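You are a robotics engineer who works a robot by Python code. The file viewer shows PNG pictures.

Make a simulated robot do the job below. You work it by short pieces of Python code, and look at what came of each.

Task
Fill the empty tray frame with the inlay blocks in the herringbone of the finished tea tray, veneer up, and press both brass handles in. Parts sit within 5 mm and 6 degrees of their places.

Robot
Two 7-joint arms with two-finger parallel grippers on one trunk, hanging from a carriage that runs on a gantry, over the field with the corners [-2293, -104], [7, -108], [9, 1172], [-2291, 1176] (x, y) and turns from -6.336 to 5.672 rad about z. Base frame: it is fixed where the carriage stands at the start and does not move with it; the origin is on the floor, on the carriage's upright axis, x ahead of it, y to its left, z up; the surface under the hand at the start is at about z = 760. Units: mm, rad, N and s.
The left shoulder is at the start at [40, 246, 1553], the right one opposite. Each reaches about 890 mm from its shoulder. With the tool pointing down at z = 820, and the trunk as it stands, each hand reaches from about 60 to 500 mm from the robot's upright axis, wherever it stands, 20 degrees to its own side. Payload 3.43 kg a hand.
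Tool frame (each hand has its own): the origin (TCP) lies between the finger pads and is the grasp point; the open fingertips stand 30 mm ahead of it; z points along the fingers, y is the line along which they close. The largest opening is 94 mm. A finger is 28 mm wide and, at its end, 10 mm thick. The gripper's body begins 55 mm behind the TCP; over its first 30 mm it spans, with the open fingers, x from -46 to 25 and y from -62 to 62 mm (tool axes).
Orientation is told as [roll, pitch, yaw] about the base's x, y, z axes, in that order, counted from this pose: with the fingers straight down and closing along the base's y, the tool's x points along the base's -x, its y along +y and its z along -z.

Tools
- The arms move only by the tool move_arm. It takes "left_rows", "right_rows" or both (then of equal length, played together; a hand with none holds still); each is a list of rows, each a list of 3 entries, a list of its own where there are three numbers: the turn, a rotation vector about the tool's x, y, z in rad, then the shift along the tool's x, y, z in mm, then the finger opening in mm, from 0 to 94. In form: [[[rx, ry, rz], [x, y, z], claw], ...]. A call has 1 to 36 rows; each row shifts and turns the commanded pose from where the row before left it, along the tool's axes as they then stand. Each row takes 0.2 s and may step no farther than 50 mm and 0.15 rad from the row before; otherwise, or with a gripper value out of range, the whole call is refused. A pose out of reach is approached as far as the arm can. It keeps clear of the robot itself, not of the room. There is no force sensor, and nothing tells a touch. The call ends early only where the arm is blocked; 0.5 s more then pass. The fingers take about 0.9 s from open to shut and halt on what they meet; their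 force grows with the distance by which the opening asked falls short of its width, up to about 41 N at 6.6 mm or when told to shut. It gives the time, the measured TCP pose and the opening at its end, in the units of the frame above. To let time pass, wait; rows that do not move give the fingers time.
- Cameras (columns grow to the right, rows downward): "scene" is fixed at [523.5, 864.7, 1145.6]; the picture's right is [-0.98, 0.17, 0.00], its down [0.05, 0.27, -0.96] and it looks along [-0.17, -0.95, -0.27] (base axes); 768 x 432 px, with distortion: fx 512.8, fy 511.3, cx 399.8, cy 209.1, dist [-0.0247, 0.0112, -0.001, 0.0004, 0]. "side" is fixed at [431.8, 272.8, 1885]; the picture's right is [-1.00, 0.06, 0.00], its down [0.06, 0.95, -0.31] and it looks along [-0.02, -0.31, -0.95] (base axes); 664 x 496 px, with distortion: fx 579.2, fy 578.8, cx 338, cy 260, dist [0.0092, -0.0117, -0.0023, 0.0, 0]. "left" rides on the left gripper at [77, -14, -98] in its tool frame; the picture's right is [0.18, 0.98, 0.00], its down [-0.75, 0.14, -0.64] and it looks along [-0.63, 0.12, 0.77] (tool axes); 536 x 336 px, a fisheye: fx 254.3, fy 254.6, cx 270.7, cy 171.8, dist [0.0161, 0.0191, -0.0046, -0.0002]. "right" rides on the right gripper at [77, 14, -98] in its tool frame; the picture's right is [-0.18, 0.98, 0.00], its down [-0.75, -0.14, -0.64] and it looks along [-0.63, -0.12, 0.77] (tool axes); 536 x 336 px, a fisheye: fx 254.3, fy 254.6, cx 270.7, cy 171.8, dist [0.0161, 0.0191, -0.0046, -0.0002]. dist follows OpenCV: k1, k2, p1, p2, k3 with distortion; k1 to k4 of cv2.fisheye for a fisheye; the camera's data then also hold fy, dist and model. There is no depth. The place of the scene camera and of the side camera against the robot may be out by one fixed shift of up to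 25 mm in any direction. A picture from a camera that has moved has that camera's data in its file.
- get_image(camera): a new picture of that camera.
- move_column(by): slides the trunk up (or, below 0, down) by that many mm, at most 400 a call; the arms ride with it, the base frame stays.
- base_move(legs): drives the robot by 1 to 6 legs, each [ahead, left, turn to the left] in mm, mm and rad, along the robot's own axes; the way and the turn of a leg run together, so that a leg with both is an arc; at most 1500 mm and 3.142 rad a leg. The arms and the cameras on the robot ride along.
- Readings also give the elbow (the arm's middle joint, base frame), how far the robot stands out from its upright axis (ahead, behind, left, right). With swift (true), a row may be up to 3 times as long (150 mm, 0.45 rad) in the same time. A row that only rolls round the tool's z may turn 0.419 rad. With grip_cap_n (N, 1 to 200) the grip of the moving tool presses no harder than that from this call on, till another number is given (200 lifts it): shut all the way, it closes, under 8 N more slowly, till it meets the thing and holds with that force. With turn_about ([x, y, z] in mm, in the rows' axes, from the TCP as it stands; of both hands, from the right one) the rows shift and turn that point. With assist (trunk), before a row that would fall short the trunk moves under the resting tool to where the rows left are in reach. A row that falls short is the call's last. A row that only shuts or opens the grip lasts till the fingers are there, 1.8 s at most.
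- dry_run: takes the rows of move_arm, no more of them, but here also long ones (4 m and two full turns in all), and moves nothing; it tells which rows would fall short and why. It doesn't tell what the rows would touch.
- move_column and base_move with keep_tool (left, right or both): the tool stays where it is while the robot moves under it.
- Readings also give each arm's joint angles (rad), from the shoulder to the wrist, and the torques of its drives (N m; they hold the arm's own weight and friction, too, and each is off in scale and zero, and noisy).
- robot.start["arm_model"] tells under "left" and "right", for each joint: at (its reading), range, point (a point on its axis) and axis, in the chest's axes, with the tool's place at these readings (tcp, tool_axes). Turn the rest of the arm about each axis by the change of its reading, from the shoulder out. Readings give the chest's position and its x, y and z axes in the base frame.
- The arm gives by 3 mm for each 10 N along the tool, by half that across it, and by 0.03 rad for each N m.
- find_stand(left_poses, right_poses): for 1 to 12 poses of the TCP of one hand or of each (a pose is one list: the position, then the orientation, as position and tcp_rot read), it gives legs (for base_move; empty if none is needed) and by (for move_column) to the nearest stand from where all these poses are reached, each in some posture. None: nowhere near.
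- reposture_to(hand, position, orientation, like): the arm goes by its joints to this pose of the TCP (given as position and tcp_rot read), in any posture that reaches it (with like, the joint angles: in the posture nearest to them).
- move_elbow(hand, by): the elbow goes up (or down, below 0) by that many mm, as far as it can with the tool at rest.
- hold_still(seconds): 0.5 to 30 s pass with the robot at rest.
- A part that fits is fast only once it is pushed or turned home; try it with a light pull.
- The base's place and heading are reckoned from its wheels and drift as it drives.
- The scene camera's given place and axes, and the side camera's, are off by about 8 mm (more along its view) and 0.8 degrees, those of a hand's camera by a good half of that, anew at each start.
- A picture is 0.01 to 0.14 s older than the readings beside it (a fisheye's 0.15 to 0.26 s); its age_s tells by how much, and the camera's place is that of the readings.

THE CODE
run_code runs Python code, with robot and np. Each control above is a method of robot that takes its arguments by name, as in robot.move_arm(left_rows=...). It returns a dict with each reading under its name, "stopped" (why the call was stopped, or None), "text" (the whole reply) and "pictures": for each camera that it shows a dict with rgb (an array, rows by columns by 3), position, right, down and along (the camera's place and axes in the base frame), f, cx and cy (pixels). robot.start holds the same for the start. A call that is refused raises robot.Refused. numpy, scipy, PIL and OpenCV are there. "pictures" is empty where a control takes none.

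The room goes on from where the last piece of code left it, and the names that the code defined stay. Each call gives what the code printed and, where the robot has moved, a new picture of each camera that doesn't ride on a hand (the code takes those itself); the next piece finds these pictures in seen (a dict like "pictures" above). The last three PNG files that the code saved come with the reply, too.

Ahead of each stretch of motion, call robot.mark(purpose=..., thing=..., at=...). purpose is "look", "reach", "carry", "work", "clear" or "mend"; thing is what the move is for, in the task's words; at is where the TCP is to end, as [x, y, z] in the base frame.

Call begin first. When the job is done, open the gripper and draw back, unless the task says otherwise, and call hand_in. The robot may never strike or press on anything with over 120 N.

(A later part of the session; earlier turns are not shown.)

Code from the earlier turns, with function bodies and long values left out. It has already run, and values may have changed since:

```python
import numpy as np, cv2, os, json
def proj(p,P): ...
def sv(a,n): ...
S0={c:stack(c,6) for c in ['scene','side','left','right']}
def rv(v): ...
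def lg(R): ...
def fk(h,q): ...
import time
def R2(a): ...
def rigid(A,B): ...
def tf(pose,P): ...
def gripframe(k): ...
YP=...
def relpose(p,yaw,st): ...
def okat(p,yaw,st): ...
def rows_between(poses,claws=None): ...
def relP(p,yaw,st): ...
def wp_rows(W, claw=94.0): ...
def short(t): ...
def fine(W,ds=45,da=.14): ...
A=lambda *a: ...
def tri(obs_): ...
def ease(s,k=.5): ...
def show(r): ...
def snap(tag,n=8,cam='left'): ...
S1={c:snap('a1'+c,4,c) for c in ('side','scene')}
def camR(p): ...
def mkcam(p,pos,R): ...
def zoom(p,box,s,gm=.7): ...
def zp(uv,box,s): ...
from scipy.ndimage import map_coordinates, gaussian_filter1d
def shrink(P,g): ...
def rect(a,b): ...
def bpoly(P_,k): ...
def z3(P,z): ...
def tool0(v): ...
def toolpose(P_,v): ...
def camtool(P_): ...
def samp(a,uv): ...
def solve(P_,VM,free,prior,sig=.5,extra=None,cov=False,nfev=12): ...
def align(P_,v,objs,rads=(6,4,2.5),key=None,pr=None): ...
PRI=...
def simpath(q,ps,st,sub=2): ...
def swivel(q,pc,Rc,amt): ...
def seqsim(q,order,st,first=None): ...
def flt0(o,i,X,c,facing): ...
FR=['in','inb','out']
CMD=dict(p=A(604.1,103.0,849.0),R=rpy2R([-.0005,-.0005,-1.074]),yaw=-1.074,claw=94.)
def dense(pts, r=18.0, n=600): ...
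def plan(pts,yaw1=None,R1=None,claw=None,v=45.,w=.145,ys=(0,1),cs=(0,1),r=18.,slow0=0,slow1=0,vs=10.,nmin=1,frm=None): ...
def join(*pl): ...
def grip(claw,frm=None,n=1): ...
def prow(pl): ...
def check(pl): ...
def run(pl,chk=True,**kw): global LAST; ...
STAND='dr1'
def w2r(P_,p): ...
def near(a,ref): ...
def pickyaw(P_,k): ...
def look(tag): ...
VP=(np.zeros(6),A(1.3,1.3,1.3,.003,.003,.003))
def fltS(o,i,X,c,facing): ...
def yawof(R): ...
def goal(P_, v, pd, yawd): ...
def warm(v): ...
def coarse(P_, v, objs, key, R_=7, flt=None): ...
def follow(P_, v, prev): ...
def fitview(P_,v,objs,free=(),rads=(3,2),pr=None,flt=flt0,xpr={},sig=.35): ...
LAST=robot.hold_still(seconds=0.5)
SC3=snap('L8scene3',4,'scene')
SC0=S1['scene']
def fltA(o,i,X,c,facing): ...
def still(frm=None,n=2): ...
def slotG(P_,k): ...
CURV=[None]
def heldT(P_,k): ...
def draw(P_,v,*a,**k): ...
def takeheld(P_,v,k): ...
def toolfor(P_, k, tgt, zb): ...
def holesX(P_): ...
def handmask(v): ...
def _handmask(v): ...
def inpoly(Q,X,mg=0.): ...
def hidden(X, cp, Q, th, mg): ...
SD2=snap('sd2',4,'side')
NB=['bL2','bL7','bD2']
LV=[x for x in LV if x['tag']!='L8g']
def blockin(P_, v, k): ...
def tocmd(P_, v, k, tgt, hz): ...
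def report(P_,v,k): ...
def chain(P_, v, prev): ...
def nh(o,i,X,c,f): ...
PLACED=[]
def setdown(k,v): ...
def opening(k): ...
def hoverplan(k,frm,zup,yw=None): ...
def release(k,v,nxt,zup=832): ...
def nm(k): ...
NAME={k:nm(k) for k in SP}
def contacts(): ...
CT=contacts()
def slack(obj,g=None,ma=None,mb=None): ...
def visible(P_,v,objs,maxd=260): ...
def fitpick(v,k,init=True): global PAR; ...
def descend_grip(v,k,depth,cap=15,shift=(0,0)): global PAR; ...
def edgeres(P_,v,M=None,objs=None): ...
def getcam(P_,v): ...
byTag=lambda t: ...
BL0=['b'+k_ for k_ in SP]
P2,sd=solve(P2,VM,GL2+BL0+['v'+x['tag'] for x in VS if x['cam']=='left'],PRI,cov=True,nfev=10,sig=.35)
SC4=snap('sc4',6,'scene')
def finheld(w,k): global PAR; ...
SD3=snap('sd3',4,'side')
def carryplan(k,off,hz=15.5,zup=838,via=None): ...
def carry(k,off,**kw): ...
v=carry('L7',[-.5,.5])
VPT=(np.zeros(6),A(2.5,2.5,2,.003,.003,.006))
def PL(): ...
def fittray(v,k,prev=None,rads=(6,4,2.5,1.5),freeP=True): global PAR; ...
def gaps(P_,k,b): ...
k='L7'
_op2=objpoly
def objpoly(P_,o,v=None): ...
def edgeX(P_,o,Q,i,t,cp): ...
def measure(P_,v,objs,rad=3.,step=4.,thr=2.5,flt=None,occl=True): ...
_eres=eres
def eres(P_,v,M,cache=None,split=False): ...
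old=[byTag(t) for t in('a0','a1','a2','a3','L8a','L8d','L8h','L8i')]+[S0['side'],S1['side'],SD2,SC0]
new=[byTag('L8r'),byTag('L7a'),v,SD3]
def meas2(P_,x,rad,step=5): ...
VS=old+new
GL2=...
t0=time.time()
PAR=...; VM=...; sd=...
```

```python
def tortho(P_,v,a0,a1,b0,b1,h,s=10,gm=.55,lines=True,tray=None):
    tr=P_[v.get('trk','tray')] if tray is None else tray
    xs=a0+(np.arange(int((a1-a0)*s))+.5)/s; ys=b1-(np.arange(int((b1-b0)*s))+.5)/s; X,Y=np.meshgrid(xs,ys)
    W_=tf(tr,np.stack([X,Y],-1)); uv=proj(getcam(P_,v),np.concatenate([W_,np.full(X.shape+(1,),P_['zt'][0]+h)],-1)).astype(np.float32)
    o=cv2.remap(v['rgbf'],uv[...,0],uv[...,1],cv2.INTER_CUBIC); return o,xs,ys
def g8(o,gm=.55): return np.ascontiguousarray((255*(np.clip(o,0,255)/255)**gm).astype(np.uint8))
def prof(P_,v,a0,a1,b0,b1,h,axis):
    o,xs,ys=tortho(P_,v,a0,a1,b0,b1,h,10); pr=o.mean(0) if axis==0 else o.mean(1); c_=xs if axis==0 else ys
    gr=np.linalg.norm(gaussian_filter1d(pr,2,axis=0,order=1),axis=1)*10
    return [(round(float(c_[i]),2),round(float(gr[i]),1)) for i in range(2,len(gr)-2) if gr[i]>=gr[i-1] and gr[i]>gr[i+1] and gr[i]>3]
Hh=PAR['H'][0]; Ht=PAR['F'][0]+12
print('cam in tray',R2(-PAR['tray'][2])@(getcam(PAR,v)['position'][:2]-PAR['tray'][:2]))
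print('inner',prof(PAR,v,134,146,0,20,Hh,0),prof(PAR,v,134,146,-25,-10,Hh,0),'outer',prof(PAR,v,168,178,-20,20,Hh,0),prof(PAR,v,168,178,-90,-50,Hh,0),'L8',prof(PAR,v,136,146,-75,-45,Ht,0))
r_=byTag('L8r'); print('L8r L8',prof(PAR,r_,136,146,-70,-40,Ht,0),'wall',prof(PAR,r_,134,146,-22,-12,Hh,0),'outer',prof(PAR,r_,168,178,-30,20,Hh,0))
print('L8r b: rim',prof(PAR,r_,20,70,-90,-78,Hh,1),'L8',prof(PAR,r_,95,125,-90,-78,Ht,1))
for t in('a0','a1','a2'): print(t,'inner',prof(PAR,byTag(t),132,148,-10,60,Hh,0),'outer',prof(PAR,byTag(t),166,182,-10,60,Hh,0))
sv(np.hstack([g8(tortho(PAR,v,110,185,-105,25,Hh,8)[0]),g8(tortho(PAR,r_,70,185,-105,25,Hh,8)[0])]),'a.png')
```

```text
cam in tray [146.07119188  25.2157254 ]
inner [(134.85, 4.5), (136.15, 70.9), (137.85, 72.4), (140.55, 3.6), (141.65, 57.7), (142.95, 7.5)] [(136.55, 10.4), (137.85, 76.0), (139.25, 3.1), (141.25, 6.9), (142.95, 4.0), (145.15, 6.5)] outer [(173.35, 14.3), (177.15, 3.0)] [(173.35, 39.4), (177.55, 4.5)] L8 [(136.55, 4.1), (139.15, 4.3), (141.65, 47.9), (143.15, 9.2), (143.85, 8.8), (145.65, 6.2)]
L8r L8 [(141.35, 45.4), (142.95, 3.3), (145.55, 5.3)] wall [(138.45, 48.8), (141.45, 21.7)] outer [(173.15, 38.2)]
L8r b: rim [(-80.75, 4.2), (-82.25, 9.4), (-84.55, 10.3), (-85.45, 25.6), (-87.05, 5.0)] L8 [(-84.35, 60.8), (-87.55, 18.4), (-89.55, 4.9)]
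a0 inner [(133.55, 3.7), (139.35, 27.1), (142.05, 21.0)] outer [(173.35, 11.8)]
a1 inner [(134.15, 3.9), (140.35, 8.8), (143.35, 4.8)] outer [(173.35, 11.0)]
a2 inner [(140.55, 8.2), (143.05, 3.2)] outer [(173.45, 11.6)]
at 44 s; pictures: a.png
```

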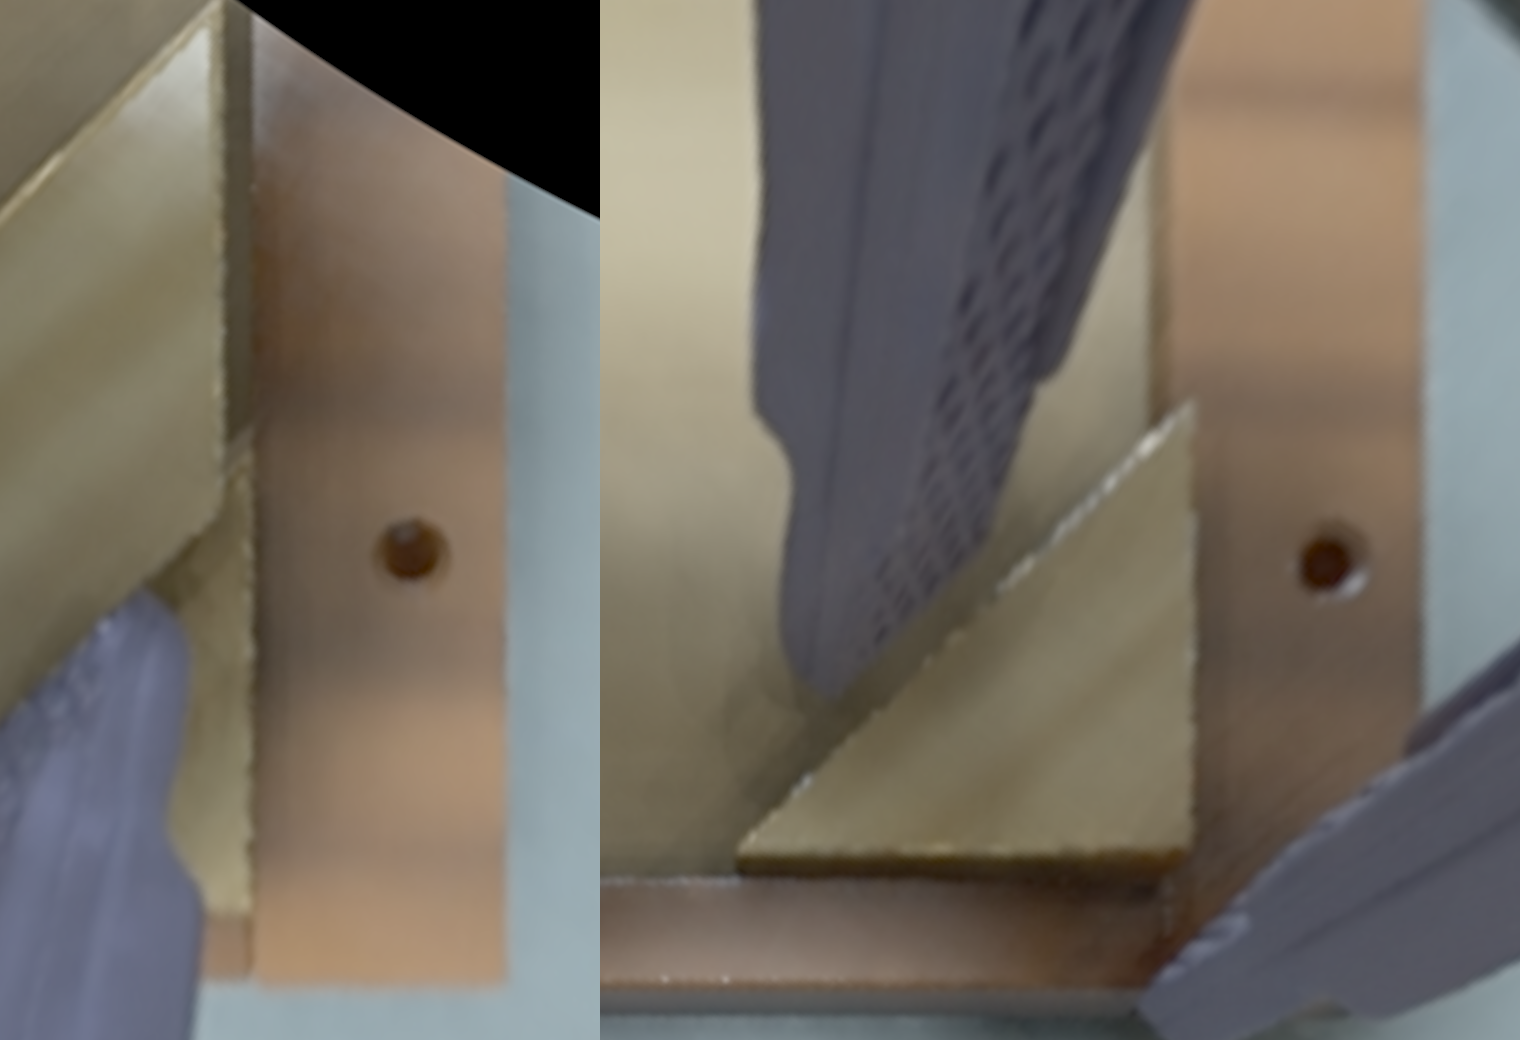

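```python
def shift(Aa,Bb,box):
    f=lambda S_:np.log(S_['rgbf'][box[1]:box[3],box[0]:box[2]]+8)
    a,b=f(Aa),f(Bb); a=np.ascontiguousarray(a[...,0]-a[...,2]*.7); b=np.ascontiguousarray(b[...,0]-b[...,2]*.7)
    Wm=np.eye(2,3,dtype=np.float32)
    try: cc,Wm=cv2.findTransformECC(a,b,Wm,cv2.MOTION_TRANSLATION,(3,100,1e-6),None,3)
    except Exception as e: return None
    return Wm[:,2].round(2),round(cc,3)
SD4=snap('sd4',4,'side'); SC5=snap('sc5',4,'scene')
for nm_,box in dict(farTop=(244,325,275,344),nearBot=(405,228,434,246),nearTop=(410,322,440,342),holeD=(416,253,430,267)).items():
    print(nm_,shift(SD2,SD3,box),shift(SD2,SD4,box),shift(S1['side'],SD2,box))
for nm_,box in dict(far=(268,278,300,300),near=(450,268,484,290),back=(430,236,462,250)).items(): print(nm_,shift(SC3,SC4,box),shift(SC0,SC3,box),shift(SC4,SC5,box))
```

```text
farTop (array([-0.02,  0.  ], dtype=float32), 0.999) (array([-0.1,  0.1], dtype=float32), 0.995) None
nearBot (array([-5.82, -3.43], dtype=float32), 0.705) (array([-0.03, -0.01], dtype=float32), 1.0) (array([-0.03, -0.01], dtype=float32), 1.0)
nearTop (array([16.75, -2.95], dtype=float32), 0.772) (array([16.45, -2.01], dtype=float32), 0.75) None
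holeD None (array([ 0.61, -0.22], dtype=float32), 0.933) (array([ 0.28, -0.09], dtype=float32), 0.959)
far (array([-0.24,  0.47], dtype=float32), 0.913) (array([ 0.01, -0.02], dtype=float32), 1.0) (array([0.1 , 0.01], dtype=float32), 0.988)
near (array([0.64, 0.48], dtype=float32), 0.981) (array([0.45, 0.35], dtype=float32), 0.929) (array([0.1 , 0.47], dtype=float32), 0.941)
back (array([0.  , 0.03], dtype=float32), 0.999) (array([ 0.15, -0.37], dtype=float32), 0.933) (array([ 0.  , -0.01], dtype=float32), 1.0)
at 44 s; pictures: none, as the robot has not moved
```

```python
for x in old: x.pop('trk',None)
PAR['tray']=PAR['tray0'].copy(); PAR['Li']=A(141.5); PAR['Wi']=A(85.); PAR['Lb']=A(141.3)
def fltT(o,i,X,c,f):
    ok=np.full(len(X),o[0]!='h'); d=np.linalg.norm(X-c['position'],axis=1)
    if o=='in': ok&=(d<230) if c['model']=='fisheye' else np.full(len(X),f<-150)
    if o=='inb': ok&=(d<300) if c['model']=='fisheye' else False
    return ok
def meas2(P_,x,rad,step=6): return measure(P_,x,x['objs'],rad,step=step,flt=fltT)
def tie(Q): return np.r_[(Q['Lo']-Q['Li']-31.8)/.1,(Q['Lb']-Q['Li']+.1)/.15]
GL2=['intr','ext','zt','g','Li','Wi','Lb','Wb','Lo','Wo','H','F','rr','re','rb','dvL','dvD','tray','side','scene','dr1','pL8']
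PRI['va2']=(np.zeros(6),A(2,2,2,.003,.003,.01)); PRI['pL8']=(np.r_[slotG(PAR,'L8')+[1.4,-.4],0],A(1,1,.005))
t0=time.time()
for rad in(2.,):
    VM=[(x,meas2(PAR,x,rad)) for x in VS]
    PAR,sd=solve(PAR,VM,GL2+BL0+['v'+x['tag'] for x in VS if x['cam']=='left'],PRI,cov=True,nfev=10,sig=.35,extra=tie)
    print(time.time()-t0,[round(float(np.median(np.abs(eres(PAR,x,M)))),2) for x,M in VM])
for k_ in GL2+['v'+x['tag'] for x in VS if x['cam']=='left']: print(k_,PAR[k_].round(4),sd[k_].round(3))
print(PAR['pL8'][:2]-slotG(PAR,'L8'))
for i in (1,3,6,7,12,14,10,11): print(VS[i]['tag']); edgeres(PAR,VS[i],VM[i][1],FR+['pL8'])
report(PAR,v,'L7'); print(gaps(PAR,'L7',blockin(PAR,v,'L7')[0]))
```

```text
53.8520302772522 [0.11, 0.08, 0.09, 0.08, 0.12, 0.16, 0.1, 0.1, 0.08, 0.08, 0.11, 0.13, 0.13, 0.17, 0.15, 0.12]
intr [ 0.5143  0.9167  0.952   0.5588 -0.0039] [0.472 0.291 0.628 0.337 0.001]
ext [-4.4672  0.2313 10.7543 -0.0111 -0.0026  0.0051] [0.194 0.191 0.2   0.002 0.002 0.002]
zt [761.801] [0.602]
g [0.3723] [0.041]
Li [141.4778] [0.248]
Wi [85.2085] [0.218]
Lb [141.2688] [0.253]
Wb [83.7329] [0.198]
Lo [173.3756] [0.258]
Wo [98.2385] [0.196]
H [15.826] [0.13]
F [9.9456] [0.141]
rr [1.1712] [0.327]
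re [0.1033] [0.228]
rb [1.0968] [0.226]
dvL [1.0322] [0.117]
dvD [2.5654] [0.109]
tray [412.9087 -31.1572  -0.0258] [1.257 1.164 0.003]
side [  1.2397   5.5801 -18.0558   0.003   -0.0031  -0.0016] [2.152 2.588 1.708 0.002 0.002 0.003]
scene [ -0.1249   1.8867 -22.1676  -0.009    0.0064  -0.005 ] [2.754 1.552 0.87  0.001 0.    0.003]
dr1 [ 0.5735 -0.158  -0.0006] [1.236 1.262 0.002]
pL8 [128.1509 -70.1159   0.0025] [0.234 0.182 0.002]
va0 [-1.0375 -0.0384  0.0817  0.0026  0.0004 -0.0006] [1.002 1.042 0.753 0.002 0.002 0.002]
va1 [ 0.3732  0.2634 -0.3062  0.0032 -0.0004  0.0004] [0.976 1.034 0.614 0.002 0.001 0.002]
va2 [-1.0258 -0.1756  0.7158  0.0022 -0.001  -0.0084] [0.785 0.897 0.605 0.002 0.001 0.001]
va3 [-0.0098 -1.7243  2.5748  0.002  -0.0012 -0.0003] [0.638 0.601 0.563 0.002 0.002 0.002]
vL8a [-0.8324 -0.8921  5.0288 -0.0026  0.0019  0.0019] [0.746 0.786 0.51  0.002 0.001 0.002]
vL8d [-0.6404 -1.1995 -1.3598  0.0007  0.0011 -0.0004] [0.738 0.767 0.499 0.002 0.001 0.002]
vL8h [ 0.1306  1.4211 -0.0176 -0.0004 -0.0013  0.002 ] [0.594 0.6   0.481 0.001 0.001 0.001]
vL8i [ 0.3011  1.2612 -0.3469 -0.0006 -0.001   0.0017] [0.595 0.592 0.484 0.001 0.001 0.001]
vL8r [ 1.4052  1.1028  0.4869  0.     -0.0005  0.0013] [0.592 0.59  0.478 0.001 0.001 0.001]
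vL7a [ 0.3074 -0.2892 -0.0623 -0.001  -0.0011 -0.0012] [0.557 0.533 0.475 0.001 0.002 0.001]
vL7h [-1.0063 -0.4605  0.5828 -0.0014  0.0028 -0.0011] [0.637 0.622 0.47  0.002 0.001 0.001]
[1.88987934 0.02906496]
a1
   out [(0, 21, 's', -0.11), (1, 11, 's', 0.03), (3, 7, 's', 0.05)]
a3
   in [(0, 18, 's', -0.01)]
   out [(0, 11, 's', 0.03), (1, 10, 's', 0.01)]
L8h
   in [(2, 15, 's', 0.09)]
   inb [(1, 1, 's', 0.42), (2, 24, 's', 0.07)]
   out [(1, 17, 's', -0.02), (2, 23, 's', -0.05)]
L8i
   in [(2, 20, 's', -0.02)]
   inb [(1, 2, 's', -0.08), (2, 23, 's', 0.05)]
   out [(1, 12, 's', -0.0), (2, 22, 's', 0.01)]
L8r
   in [(2, 19, 's', -0.05)]
   inb [(1, 5, 's', -0.1), (2, 21, 's', -0.07)]
   out [(1, 16, 's', 0.06), (2, 19, 's', 0.35)]
   pL8 [(0, 18, 'F', 0.01), (1, 13, 's', -0.02), (2, 20, 's', 0.04)]
L7h
   in [(1, 7, 's', 0.04)]
   inb [(0, 2, 's', 0.21), (2, 32, 's', -0.07)]
   out [(0, 13, 's', -0.04), (1, 29, 's', 0.03), (2, 35, 's', 0.34), (3, 16, 's', -0.11)]
   pL8 [(1, 11, 'F', 0.0)]
sd2
   in [(0, 14, 's', 0.84)]
   out [(0, 7, 's', -0.28), (1, 13, 's', 0.0), (3, 6, 's', 0.06)]
sc0
   in [(0, 27, 's', -0.08)]
   out [(0, 27, 's', -0.38), (1, 6, 's', 0.17), (3, 7, 's', 0.13)]
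L7 off slot [-0.47 -0.81] deg -0.0 h 13.59 tilt [0.0091 0.0021] | tool-cmd [ 0.18  0.02 -1.26]
{'+a': [2.03, 2.03], '-b': [0.75], 'L8': [1.92, 1.72]}
at 44 s; pictures: none, as the robot has not moved
```

```python
Hh=PAR['H'][0]; outs=[]
def cin(x): c=getcam(PAR,x)['position']; return np.r_[R2(-PAR['tray'][2])@(c[:2]-PAR['tray'][:2]),c[2]-PAR['zt'][0]-Hh].round(1)
for t,a0,a1,sg in (('L7h',40,80,1),('L7h',-60,-20,1),('a3',60,100,1),('L8i',30,70,1),('L8i',20,60,-1),('L8r',20,60,-1),('a3',-60,-20,-1),('L7h',52,66,-1),('a0',90,130,-1),('a0',90,130,1),('a1',-40,0,-1),('a2',40,80,1)):
    x=byTag(t); b0,b1=(70,108) if sg>0 else (-108,-70)
    print(t,cin(x),[p for p in prof(PAR,x,a0,a1,b0,b1,Hh,1) if p[1]>5])
    o=g8(tortho(PAR,x,a0,a0+14,b0,b1,Hh,10)[0],.6); o=o if sg>0 else np.ascontiguousarray(o[::-1])
    for b in (80,85,90,95,100): cv2.line(o,(0,int((108-b)*10)),(15,int((108-b)*10)),(255,0,0),1)
    cv2.putText(o,t+('+' if sg>0 else '-'),(20,15),0,.5,(255,255,255),1); outs.append(o)
sv(np.hstack(outs),'a.png')
```

```text
L7h [146.4  25.7 130.5] [(97.75, 23.7), (84.95, 21.0), (81.65, 26.0)]
L7h [146.4  25.7 130.5] [(104.25, 5.9), (101.15, 9.5), (99.25, 31.4), (97.85, 26.2), (86.05, 10.5), (83.15, 6.5), (81.35, 7.0), (77.15, 7.5)]
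a3 [140.3 192.2 160.6] [(106.85, 10.9), (99.75, 39.2), (96.15, 7.1), (87.45, 7.8), (85.75, 29.3), (81.65, 6.1)]
L8i [  83.4 -130.3  116.7] [(99.45, 7.9), (96.65, 8.9), (84.35, 40.4), (77.25, 6.1), (73.55, 46.7)]
L8i [  83.4 -130.3  116.7] [(-82.45, 9.8), (-84.55, 5.1), (-85.45, 23.7), (-89.45, 5.6), (-90.45, 5.7), (-91.15, 5.7), (-92.65, 7.9), (-97.75, 36.8), (-100.55, 12.0), (-101.75, 24.0), (-107.35, 6.7)]
L8r [  88.2 -133.3  116.6] [(-82.35, 8.9), (-84.45, 6.6), (-85.45, 28.5), (-93.75, 8.8), (-97.85, 32.7), (-100.85, 11.9), (-102.05, 22.5), (-107.45, 5.8)]
a3 [140.3 192.2 160.6] [(-73.95, 13.5), (-84.15, 5.7), (-97.75, 8.4)]
L7h [146.4  25.7 130.5] [(-74.85, 9.7), (-78.85, 9.3), (-85.95, 10.5), (-90.35, 10.1), (-97.65, 29.0)]
a0 [ 52.4 161.4 413.6] [(-77.45, 11.0), (-79.75, 43.5), (-84.15, 30.6), (-86.65, 7.8), (-95.45, 10.4), (-97.45, 16.7), (-99.25, 13.5), (-101.45, 5.3)]
a0 [ 52.4 161.4 413.6] [(102.85, 15.8), (99.25, 33.1), (87.65, 17.5), (84.35, 6.2)]
a1 [134.2 210.1 359.1] [(-79.35, 35.4), (-83.85, 16.4), (-97.45, 18.8)]
a2 [139.8 192.4 358.4] [(105.15, 22.9), (98.85, 37.8), (87.15, 14.4), (84.65, 12.3)]
at 44 s; pictures: a.png
```

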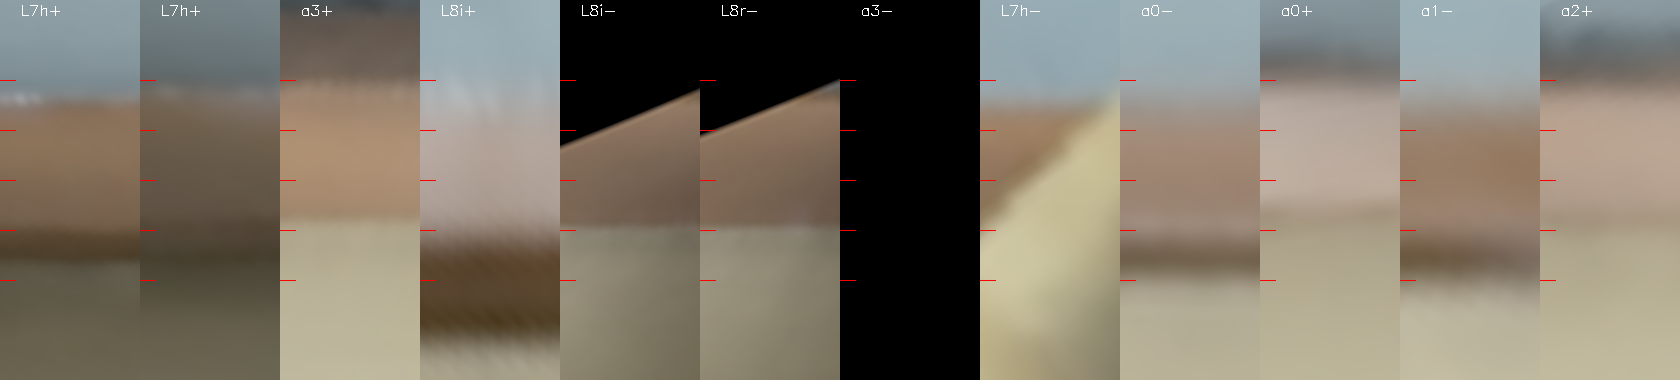

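```python
PAR.update(Wi=A(84.65),Wo=A(98.7),rr=A(2.),Wb=A(84.2),re=A(.3),F=A(9.8),H=A(15.9))
def nh(o,i,X,c,f): return fltT(o,i,X,c,f)
k='L7'; fittray(v,k,rads=(2,1.5),freeP=False)
def lower(v,k,pre,tgt,hz,tag='i'):
    pg,yg=tocmd(PAR,v,k,np.r_[slotG(PAR,k)+tgt,0],hz); pp,_=tocmd(PAR,v,k,np.r_[slotG(PAR,k)+pre,0],hz); print('move',(pg-CMD['p']).round(2),round(np.degrees(yg-CMD['yaw']),2))
    pl=plan([np.r_[pp[:2],CMD['p'][2]-1.5],pp],yg,ys=(0,.3),v=3.2,r=1.5)
    if np.linalg.norm(pg-pp)>.05: pl=join(pl,plan([pg],yg,v=2,frm=pl['end']))
    run(join(pl,still(pl['end'],3))); w=look(k+tag); fittray(w,k,v); return w
def nudge(v,k,tgt,hz,tag,th=0.):
    pg,yg=tocmd(PAR,v,k,np.r_[slotG(PAR,k)+tgt,th],hz); print('move',(pg-CMD['p']).round(2),round(np.degrees(yg-CMD['yaw']),2))
    pl=plan([pg],yg,v=2); run(join(pl,still(pl['end'],3))); w=look(k+tag); fittray(w,k,v); return w
def topview(v,k,h=None,s=7,R_=85,objs=None):
    G=slotG(PAR,k); h=PAR['F'][0]+12 if h is None else h; a0,a1,b0,b1=G[0]-R_,G[0]+R_,G[1]-R_,G[1]+R_
    o=g8(tortho(PAR,v,a0,a1,b0,b1,h,s)[0],.6); return o
v=lower(v,k,[.8,0],[.8,0],5.6); sv(draw(PAR,v,v['objs'],v['M'],gm=.6),'a.png'); print(v['rd']['left_joint torques'],byTag('L7h')['rd']['left_joint torques'])
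```

```text
L7h sd [0.0546, 0.1847, 0.0803, 0.0017, 0.0006, 0.0006]
   inb [(0, 3, 's', -0.21), (2, 49, 's', -0.13)]
   out [(0, 20, 's', -0.03), (1, 45, 's', 0.0), (2, 56, 's', 0.16), (3, 24, 's', 0.01)]
   pL8 [(0, 1, 's', 0.35), (1, 17, 'F', -0.11)]
   placed {'pL8': [1.89, 0.03, 0.14]}
L7 off slot [-0.53 -0.88] deg -0.14 h 13.95 tilt [0.0086 0.0019] | tool-cmd [ 0.11 -0.06 -1.05]
   gaps {'+a': [1.94, 2.07], '-b': [0.18], 'L8': [2.04, 1.65]}
move [ 1.35  0.85 -8.35] 0.14
rows 7 t 45.3 cmd [518.6 -67.6 814.6] -136.3 err [-0.1  0.5  1. ] [ 0.003  0.003 -0.002] w 38.2 q [-0.084, -0.192, 0.909, 1.819, -0.836, -1.642, -1.286] chest z 1355.5
L7i sd [0.0524, 0.1522, 0.0747, 0.0014, 0.0006, 0.0006]
   inb [(0, 7, 's', -0.36), (2, 52, 's', -0.13)]
   out [(0, 22, 's', 0.01), (1, 47, 's', -0.01), (2, 46, 's', 0.25), (3, 22, 's', -0.04)]
   pL8 [(0, 2, 's', 0.11), (1, 12, 'F', -0.02)]
   placed {'pL8': [1.94, -0.15, 0.09]}
L7 off slot [ 2.01 -0.31] deg -0.04 h 6.62 tilt [0.0084 0.0033] | tool-cmd [ 1.3  -0.36 -0.03]
   gaps {'+a': [-0.49, -0.45], '-b': [0.7], 'L8': [0.68, 0.5]}
[5.33, 4.01, -0.36, 9.51, -0.06, -0.1, 0.11] [5.67, 4.27, 0.24, 9.04, -0.12, -0.08, 0.11]
at 45 s; pictures: scene, side, a.png
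```

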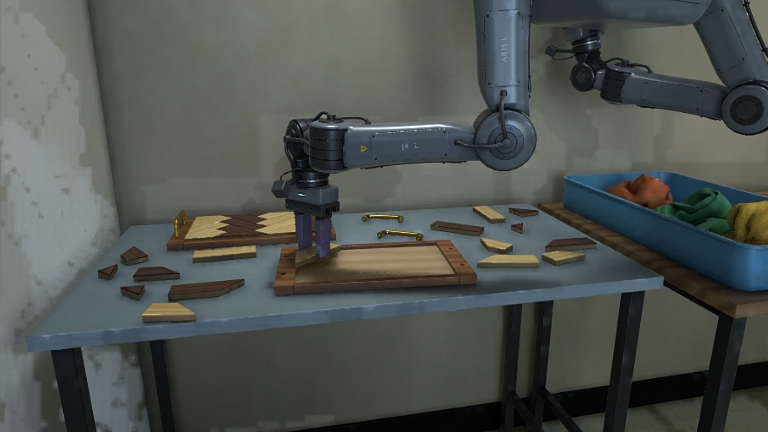

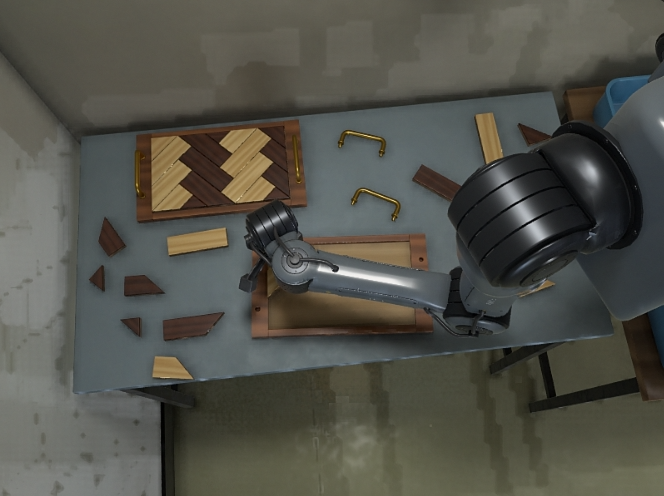

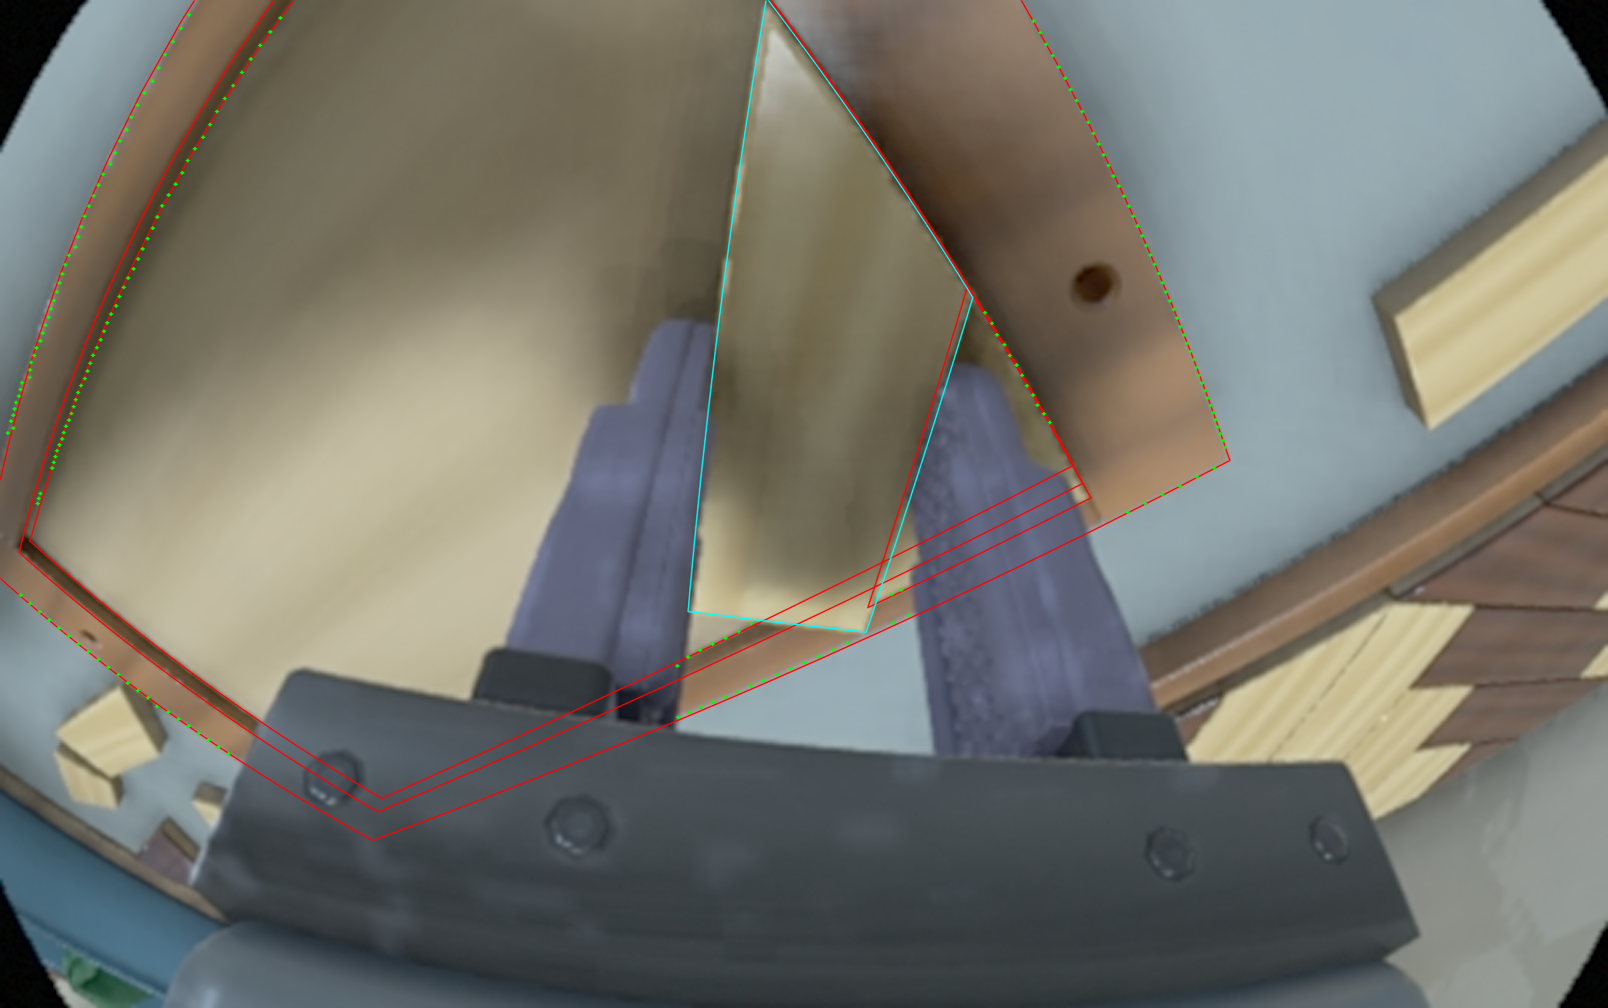

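```python
PATHS=[]
_run=run
def run(pl,chk=True,**kw):
    q0=LAST['left_joint angles']; _run(pl,chk,**kw); PATHS.append(dict(ps=pl['ps'],q0=q0,rd={k:v for k,v in LAST.items() if k not in('pictures','text')}))
v=nudge(v,k,[.8,-.1],5.7,'j'); print(v['rd']['left_joint torques']); sv(topview(v,k),'a.png')
```

```text
move [-1.2   0.24 -0.92] 0.04
rows 4 t 46.2 cmd [517.4 -67.3 813.7] -136.3 err [ 1.2 -0.7 -0.6] [ 0.003  0.003 -0.003] w 38.2 q [-0.091, -0.194, 0.904, 1.82, -0.836, -1.637, -1.283] chest z 1355.5
L7j sd [0.0534, 0.1496, 0.0751, 0.0014, 0.0006, 0.0006]
   inb [(0, 7, 's', -0.31), (2, 53, 's', -0.18)]
   out [(0, 23, 's', 0.02), (1, 48, 's', 0.01), (2, 46, 's', 0.24), (3, 23, 's', -0.17)]
   pL8 [(0, 2, 's', 0.07), (1, 13, 'F', -0.01)]
   placed {'pL8': [1.85, -0.27, 0.01]}
L7 off slot [-0.19  0.1 ] deg -0.03 h 5.52 tilt [0.0083 0.0038] | tool-cmd [ 0.32 -0.11 -0.22]
   gaps {'+a': [1.71, 1.74], '-b': [1.12], 'L8': [2.49, 2.43]}
[5.9, 4.56, 0.09, 9.14, 0.06, -0.14, -0.01]
at 46 s; pictures: scene, side, a.png
```

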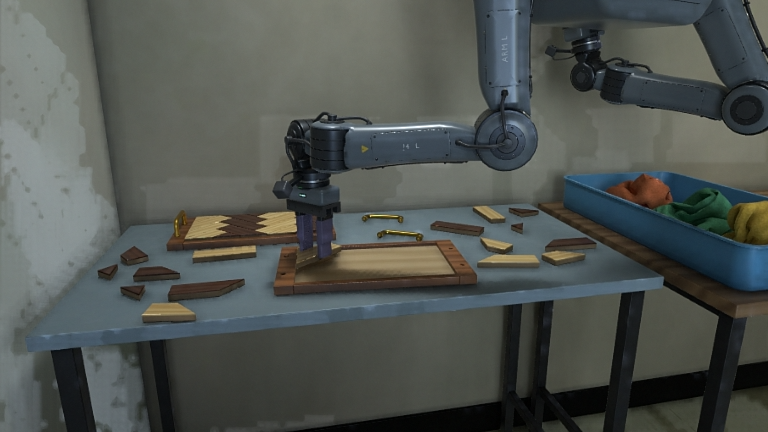

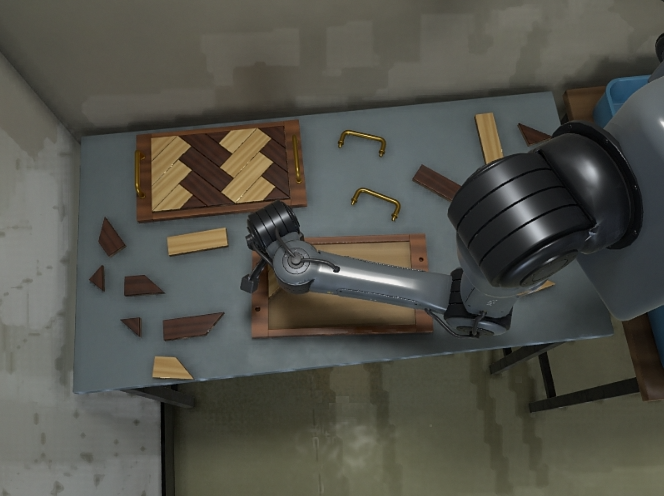

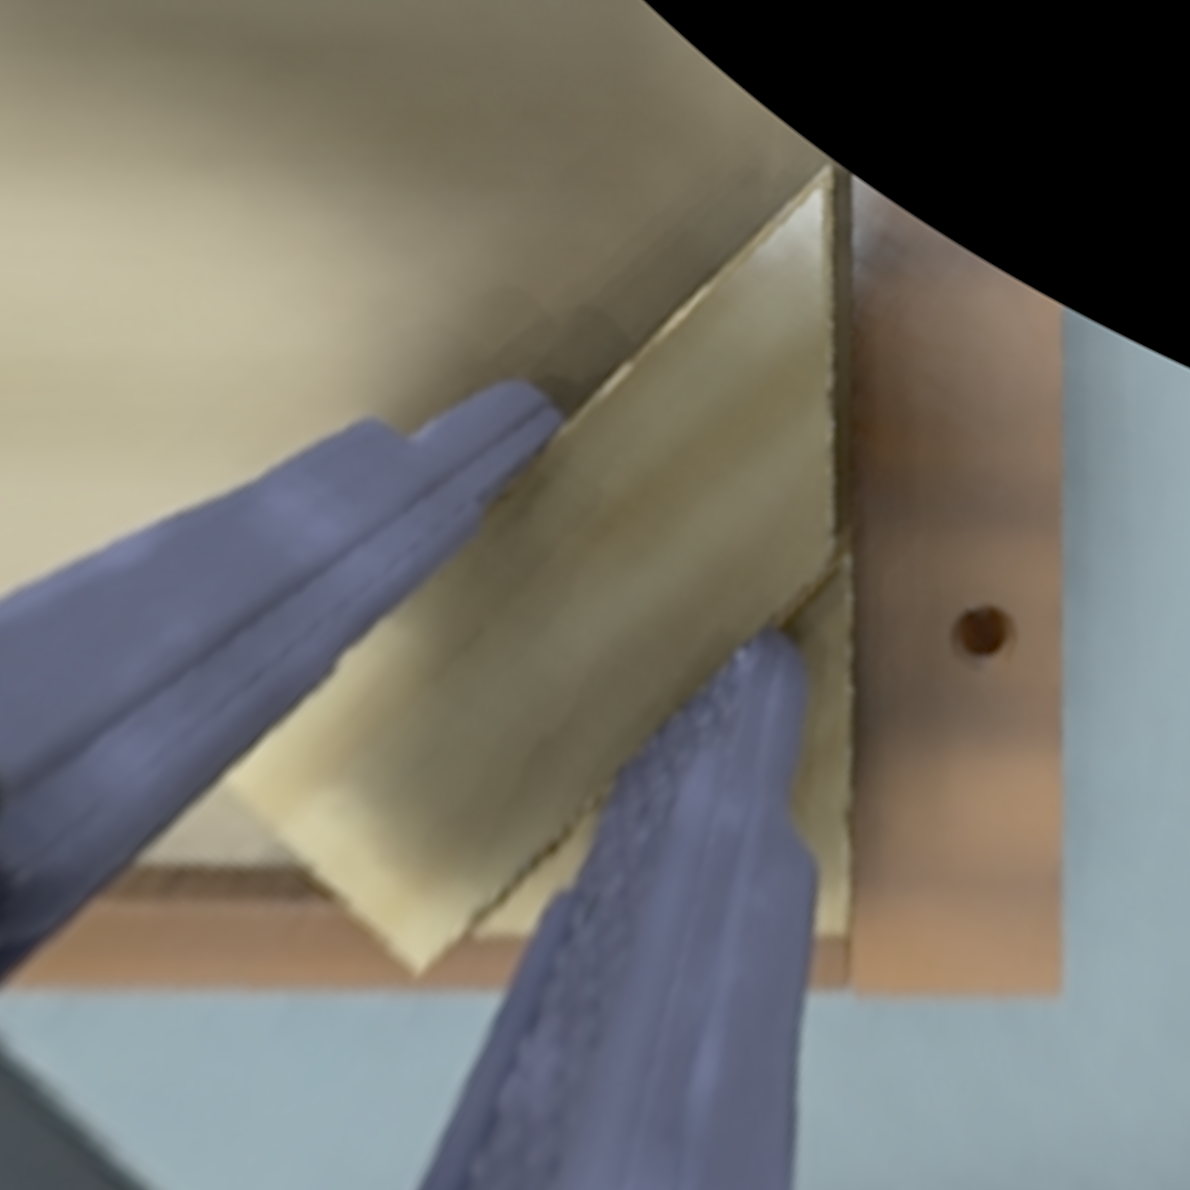

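```python
v=nudge(v,k,[.25,0.],5.4,'k'); print(v['rd']['left_joint torques'])
for t in ('L8h','L8i','L8r','L7a','L7h','L7i','L7j','L7k'):
    x=byTag(t); print(t,x['cmd']['p'].round(2),(w2r(PAR,toolpose(PAR,x)[0])-x['cmd']['p']).round(2),lg(toolpose(PAR,x)[1]@x['cmd']['R'].T).round(4),x['rd']['left_joint angles'])
```

```text
move [ 0.43 -0.11 -0.12] 0.03
rows 4 t 47.1 cmd [517.8 -67.5 813.6] -136.3 err [ 0.9 -0.7 -0.4] [ 0.003  0.003 -0.004] w 38.2 q [-0.091, -0.194, 0.904, 1.82, -0.836, -1.637, -1.283] chest z 1355.5
L7k sd [0.0543, 0.1495, 0.0761, 0.0014, 0.0006, 0.0006]
   inb [(0, 7, 's', -0.37), (2, 52, 's', -0.11)]
   out [(0, 23, 's', 0.02), (1, 48, 's', 0.01), (2, 46, 's', 0.14), (3, 23, 's', -0.02)]
   pL8 [(0, 2, 's', 0.02), (1, 13, 'F', -0.01)]
   placed {'pL8': [1.82, -0.31, -0.13]}
L7 off slot [-0.12  0.07] deg -0.04 h 5.61 tilt [0.0082 0.0037] | tool-cmd [-0.06 -0.04 -0.01]
   gaps {'+a': [1.64, 1.68], '-b': [1.09], 'L8': [2.33, 2.45]}
[4.94, 4.23, -0.2, 9.24, -0.09, -0.07, 0.06]
L8h [ 533.96 -101.07  818.4 ] [ 0.6  -1.06  0.32] [0.0004 0.0003 0.0002] [-0.141, -0.012, 0.424, 1.768, 0.634, -1.649, 0.894]
L8i [ 533.43 -103.23  807.68] [-0.23 -0.06  0.12] [0.0003 0.0003 0.0012] [-0.131, -0.033, 0.436, 1.737, 0.63, -1.614, 0.881]
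L8r [ 537.28 -106.52  807.43] [0.55 0.09 0.17] [0.0006 0.0021 0.0014] [-0.115, -0.024, 0.44, 1.719, 0.627, -1.616, 0.881]
L7a [686.71 -68.86 811.69] [0.46 0.08 2.32] [-0.0017 -0.0045 -0.0001] [0.145, 0.155, 0.803, 1.37, 0.201, -1.578, 0.208]
L7h [517.24 -68.43 822.98] [ 0.11 -0.06 -1.05] [ 0.0015  0.0054 -0.0045] [-0.073, -0.213, 0.925, 1.845, -0.841, -1.667, -1.302]
L7i [518.59 -67.58 814.63] [ 1.3  -0.36 -0.03] [ 0.      0.0052 -0.0052] [-0.084, -0.192, 0.909, 1.819, -0.836, -1.642, -1.286]
L7j [517.39 -67.34 813.72] [ 0.32 -0.11 -0.22] [-0.0004  0.0052 -0.0058] [-0.091, -0.194, 0.904, 1.82, -0.836, -1.637, -1.283]
L7k [517.82 -67.45 813.6 ] [-0.06 -0.04 -0.01] [-0.0003  0.005  -0.0064] [-0.091, -0.194, 0.904, 1.82, -0.836, -1.637, -1.283]
at 47 s; pictures: scene, side
```

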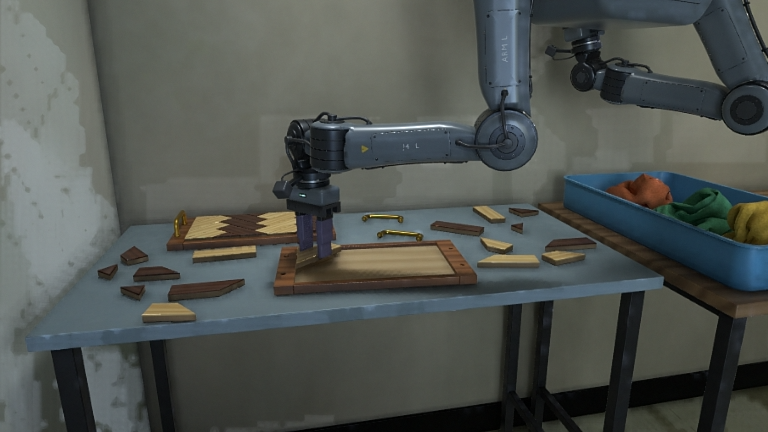

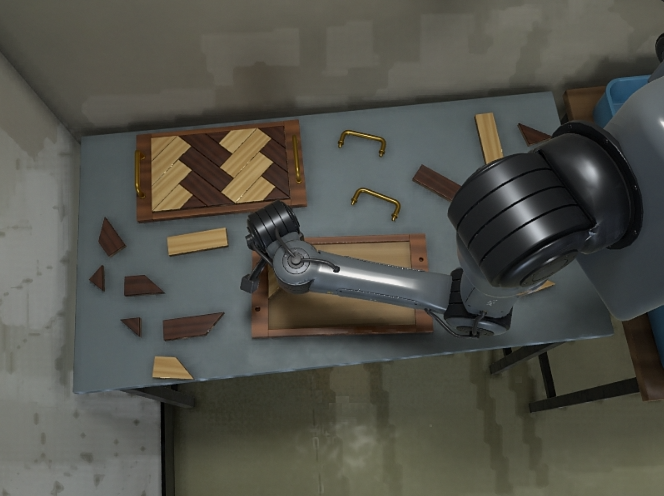

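```python
def stnow(): return (LAST['chest position'][0],LAST['chest position'][1],LAST['robot x, y, heading'][2],LAST['chest position'][2])
def simrep(pl,q0=None):
    Q=simpath(q0 if q0 is not None else LAST['left_joint angles'],pl['ps'],stnow(),1); el=np.array([fk('left',x[:7])[2][3] for x in Q])
    return 'J1 %.2f J2 %.2f J3 %.2f..%.2f J4 %.2f..%.2f J5 %.2f..%.2f J6 %.2f J7 %.2f..%.2f err %.0f elbow r %.0f end %s'%(Q[:,0].min(),Q[:,1].min(),Q[:,2].min(),Q[:,2].max(),Q[:,3].min(),Q[:,3].max(),Q[:,4].min(),Q[:,4].max(),Q[:,5].min(),Q[:,6].min(),Q[:,6].max(),Q[:,7].max(),np.hypot(el[:,0],el[:,1]).min(),Q[-1,:7].round(2))
def hoverplan(k,frm,zup,yw=None,via=()):
    tp=w2r(PAR,np.r_[PAR['b'+k][:2],PAR['zt'][0]+12+30+7]); yw=pickyaw(PAR,k)-PAR[STAND][2] if yw is None else yw
    op=opening(k); op=frm['claw'] if 0<=frm['claw']-op<3.5 else op
    pl=plan([np.r_[frm['p'][:2],zup]]+[np.r_[x,zup] for x in via]+[np.r_[tp[:2],zup],tp],yw,claw=op,cs=(.3,1),ys=(.06,.9),slow0=3,slow1=6,vs=8,r=[12]+[80]*len(via)+[14],frm=frm)
    return join(pl,still(pl['end'],3)),tp
def preview(k,zup=830,via=(),via2=(),zup2=838):
    pl,tp=hoverplan(k,CMD,zup,via=via); e=pl['end']; y1=np.radians(YP[k][1]); G=w2r(PAR,np.r_[tf(PAR['tray'],slotG(PAR,k)),812])
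    p2=plan([np.r_[e['p'][:2],800]],frm=e); p3=plan([np.r_[e['p'][:2],zup2]]+[np.r_[x,zup2] for x in via2]+[np.r_[G[:2],zup2],G],y1,ys=(.07,.94),frm=p2['end'],r=[20]+[80]*len(via2)+[20])
    al=join(pl,p2,p3); print(k,YP[k],len(pl['ps']),len(p3['ps']),'| reach:',short(check(pl)),'| all:',short(check(al)),'\n    ',simrep(pl),'\n    ',simrep(al))
for yp in((-10,45),(-190,-135)):
    YP['L6']=yp; preview('L6'); preview('L6',via=[(310,-120)],via2=[(310,-120)])
```

```text
L6 (-10, 45) 25 12 | reach: ok | all: ok 
     J1 -0.86 J2 -0.36 J3 -1.31..0.95 J4 1.83..2.28 J5 -0.85..0.53 J6 -1.69 J7 -1.32..1.86 err 0 elbow r 155 end [-0.29  0.7  -1.26  2.17  0.52 -1.4   1.83] 
     J1 -0.92 J2 -0.36 J3 -1.31..0.95 J4 1.83..2.31 J5 -0.85..0.57 J6 -1.69 J7 -1.32..1.86 err 0 elbow r 155 end [-0.24 -0.2   0.71  1.91  0.38 -1.6   0.86]
L6 (-10, 45) 25 13 | reach: ok | all: ok 
     J1 -0.69 J2 -0.29 J3 -1.24..0.94 J4 1.83..2.24 J5 -0.85..0.30 J6 -1.69 J7 -1.31..2.04 err 0 elbow r 171 end [-0.29  0.72 -1.22  2.18  0.29 -1.4   2.03] 
     J1 -0.69 J2 -0.29 J3 -1.24..0.94 J4 1.83..2.27 J5 -0.85..0.42 J6 -1.69 J7 -1.31..2.04 err 0 elbow r 171 end [-0.24 -0.19  0.7   1.91  0.42 -1.6   0.83]
L6 (-190, -135) 17 12 | reach: ok | all: ok 
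     J1 -0.78 J2 -0.38 J3 -1.07..0.95 J4 1.83..2.26 J5 -0.98..-0.54 J6 -1.69 J7 -1.37..-0.41 err 0 elbow r 144 end [-0.25  0.71 -1.07  2.17 -0.54 -1.4  -0.41] 
     J1 -0.85 J2 -0.38 J3 -1.13..0.95 J4 1.83..2.30 J5 -1.06..0.08 J6 -1.69 J7 -2.10..-0.39 err 2 elbow r 144 end [-0.23 -0.23  0.79  1.92  0.08 -1.6  -2.08]
L6 (-190, -135) 18 13 | reach: ok | all: ok 
     J1 -0.63 J2 -0.31 J3 -1.05..0.94 J4 1.83..2.21 J5 -1.11..-0.84 J6 -1.69 J7 -1.31..-0.07 err 0 elbow r 162 end [-0.19  0.68 -1.05  2.15 -0.9  -1.39 -0.07] 
     J1 -0.64 J2 -0.38 J3 -1.17..1.08 J4 1.83..2.23 J5 -1.11..-0.71 J6 -1.69 J7 -1.57..-0.05 err 0 elbow r 143 end [-0.12 -0.26  1.04  1.89 -0.71 -1.61 -1.52]
at 47 s; pictures: scene, side
```

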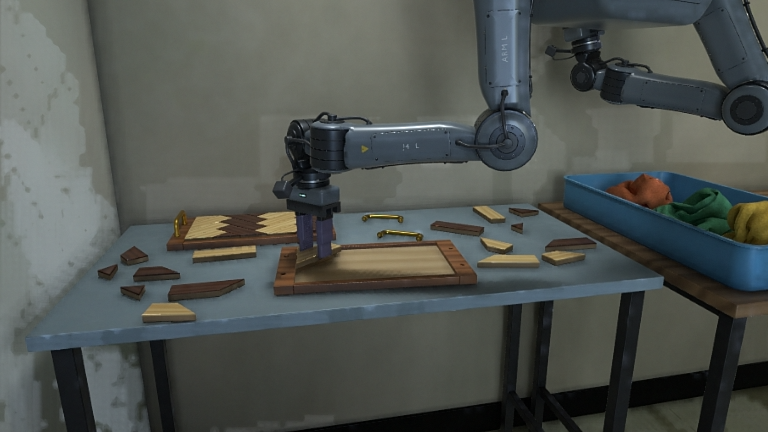

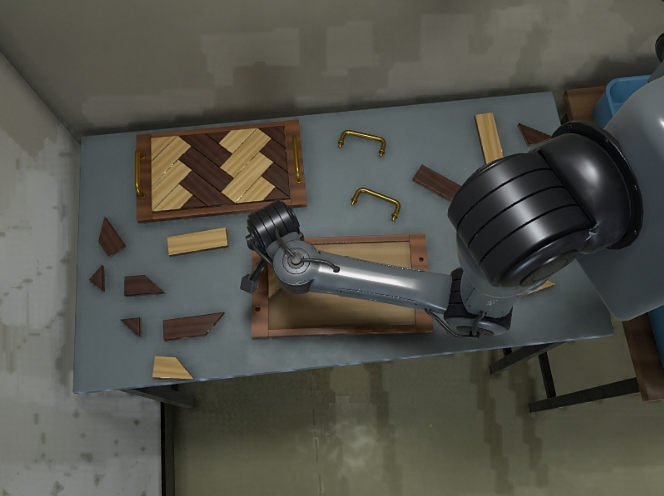

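```python
def release(k,v,nxt,zup=830,via=()):
    global PAR
    op=max(opening(nxt),LAST['left_gripper_width']+8)
    g_=grip(op); pl,tp=hoverplan(nxt,g_['end'],zup,via=via); t=check(pl)
    if 'every row' not in t: print(t); return None
    robot.mark(purpose='clear',thing=NAME[k],at=[float(x) for x in CMD['p']+[0,0,15]])
    run(g_,chk=False); setdown(k,v); w=look(k+'r'); seated(w,v,k)
    return pl,tp
def seated(w,v,k):
    global PAR
    m=chain(PAR,w,v); ob=FR+visible(PAR,w,PL()); w['objs']=ob; pr=(m,A(.6,.6,.6,.002,.002,.003)); b=PAR['p'+k].copy()
    PAR=fitview(PAR,w,ob,free=['p'+k],flt=fltT,rads=(3,2,1.5),pr=pr,xpr={'p'+k:(b,A(.8,.8,.012))})
    print('seated',k,(PAR['p'+k][:2]-slotG(PAR,k)).round(2),round(np.degrees(PAR['p'+k][2]),2),'moved',(PAR['p'+k]-b).round(3)); edgeres(PAR,w,objs=['p'+k])
    PLACED.remove(k); print('   gaps',gaps(PAR,k,PAR['p'+k])); PLACED.append(k)
    sv(draw(PAR,w,[o for o in ob if o[0]=='p'],None,s=4,box=(110,0,460,250),gm=.6),'a.png')
def goto(nxt,pl,tp):
    robot.mark(purpose='reach',thing=NAME[nxt],at=[float(x) for x in tp-[0,0,10]])
    run(pl); v=look(nxt+'a'); fitpick(v,nxt); sv(draw(PAR,v,v['objs'],v['M'],s=2.5),'b.png'); return v
YP['L6']=(-190,-135)
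nx=release('L7',v,'L6',via=[(320,-95)]); sv(topview(LV[-1],'L7'),'b.png')
```

```text
rows 1 t 48.1 cmd [517.8 -67.5 813.6] -136.3 err [ 0.7 -0.6 -0.4] [ 0.001 -0.006 -0.003] w 52.1 q [-0.103, -0.188, 0.894, 1.824, -0.836, -1.627, -1.272] chest z 1355.5
seated L7 [-0.83  0.33] 0.07 moved [-0.707  0.259  0.002]
   pL7 [(0, 43, 's', -0.03), (1, 14, 's', 0.11), (2, 18, 's', -0.26), (3, 28, 'F', 0.02)]
   gaps {'+a': [2.4, 2.47], '-b': [1.3], 'L8': [2.92, 3.2]}
at 48 s; pictures: scene, side, a.png, b.png
```

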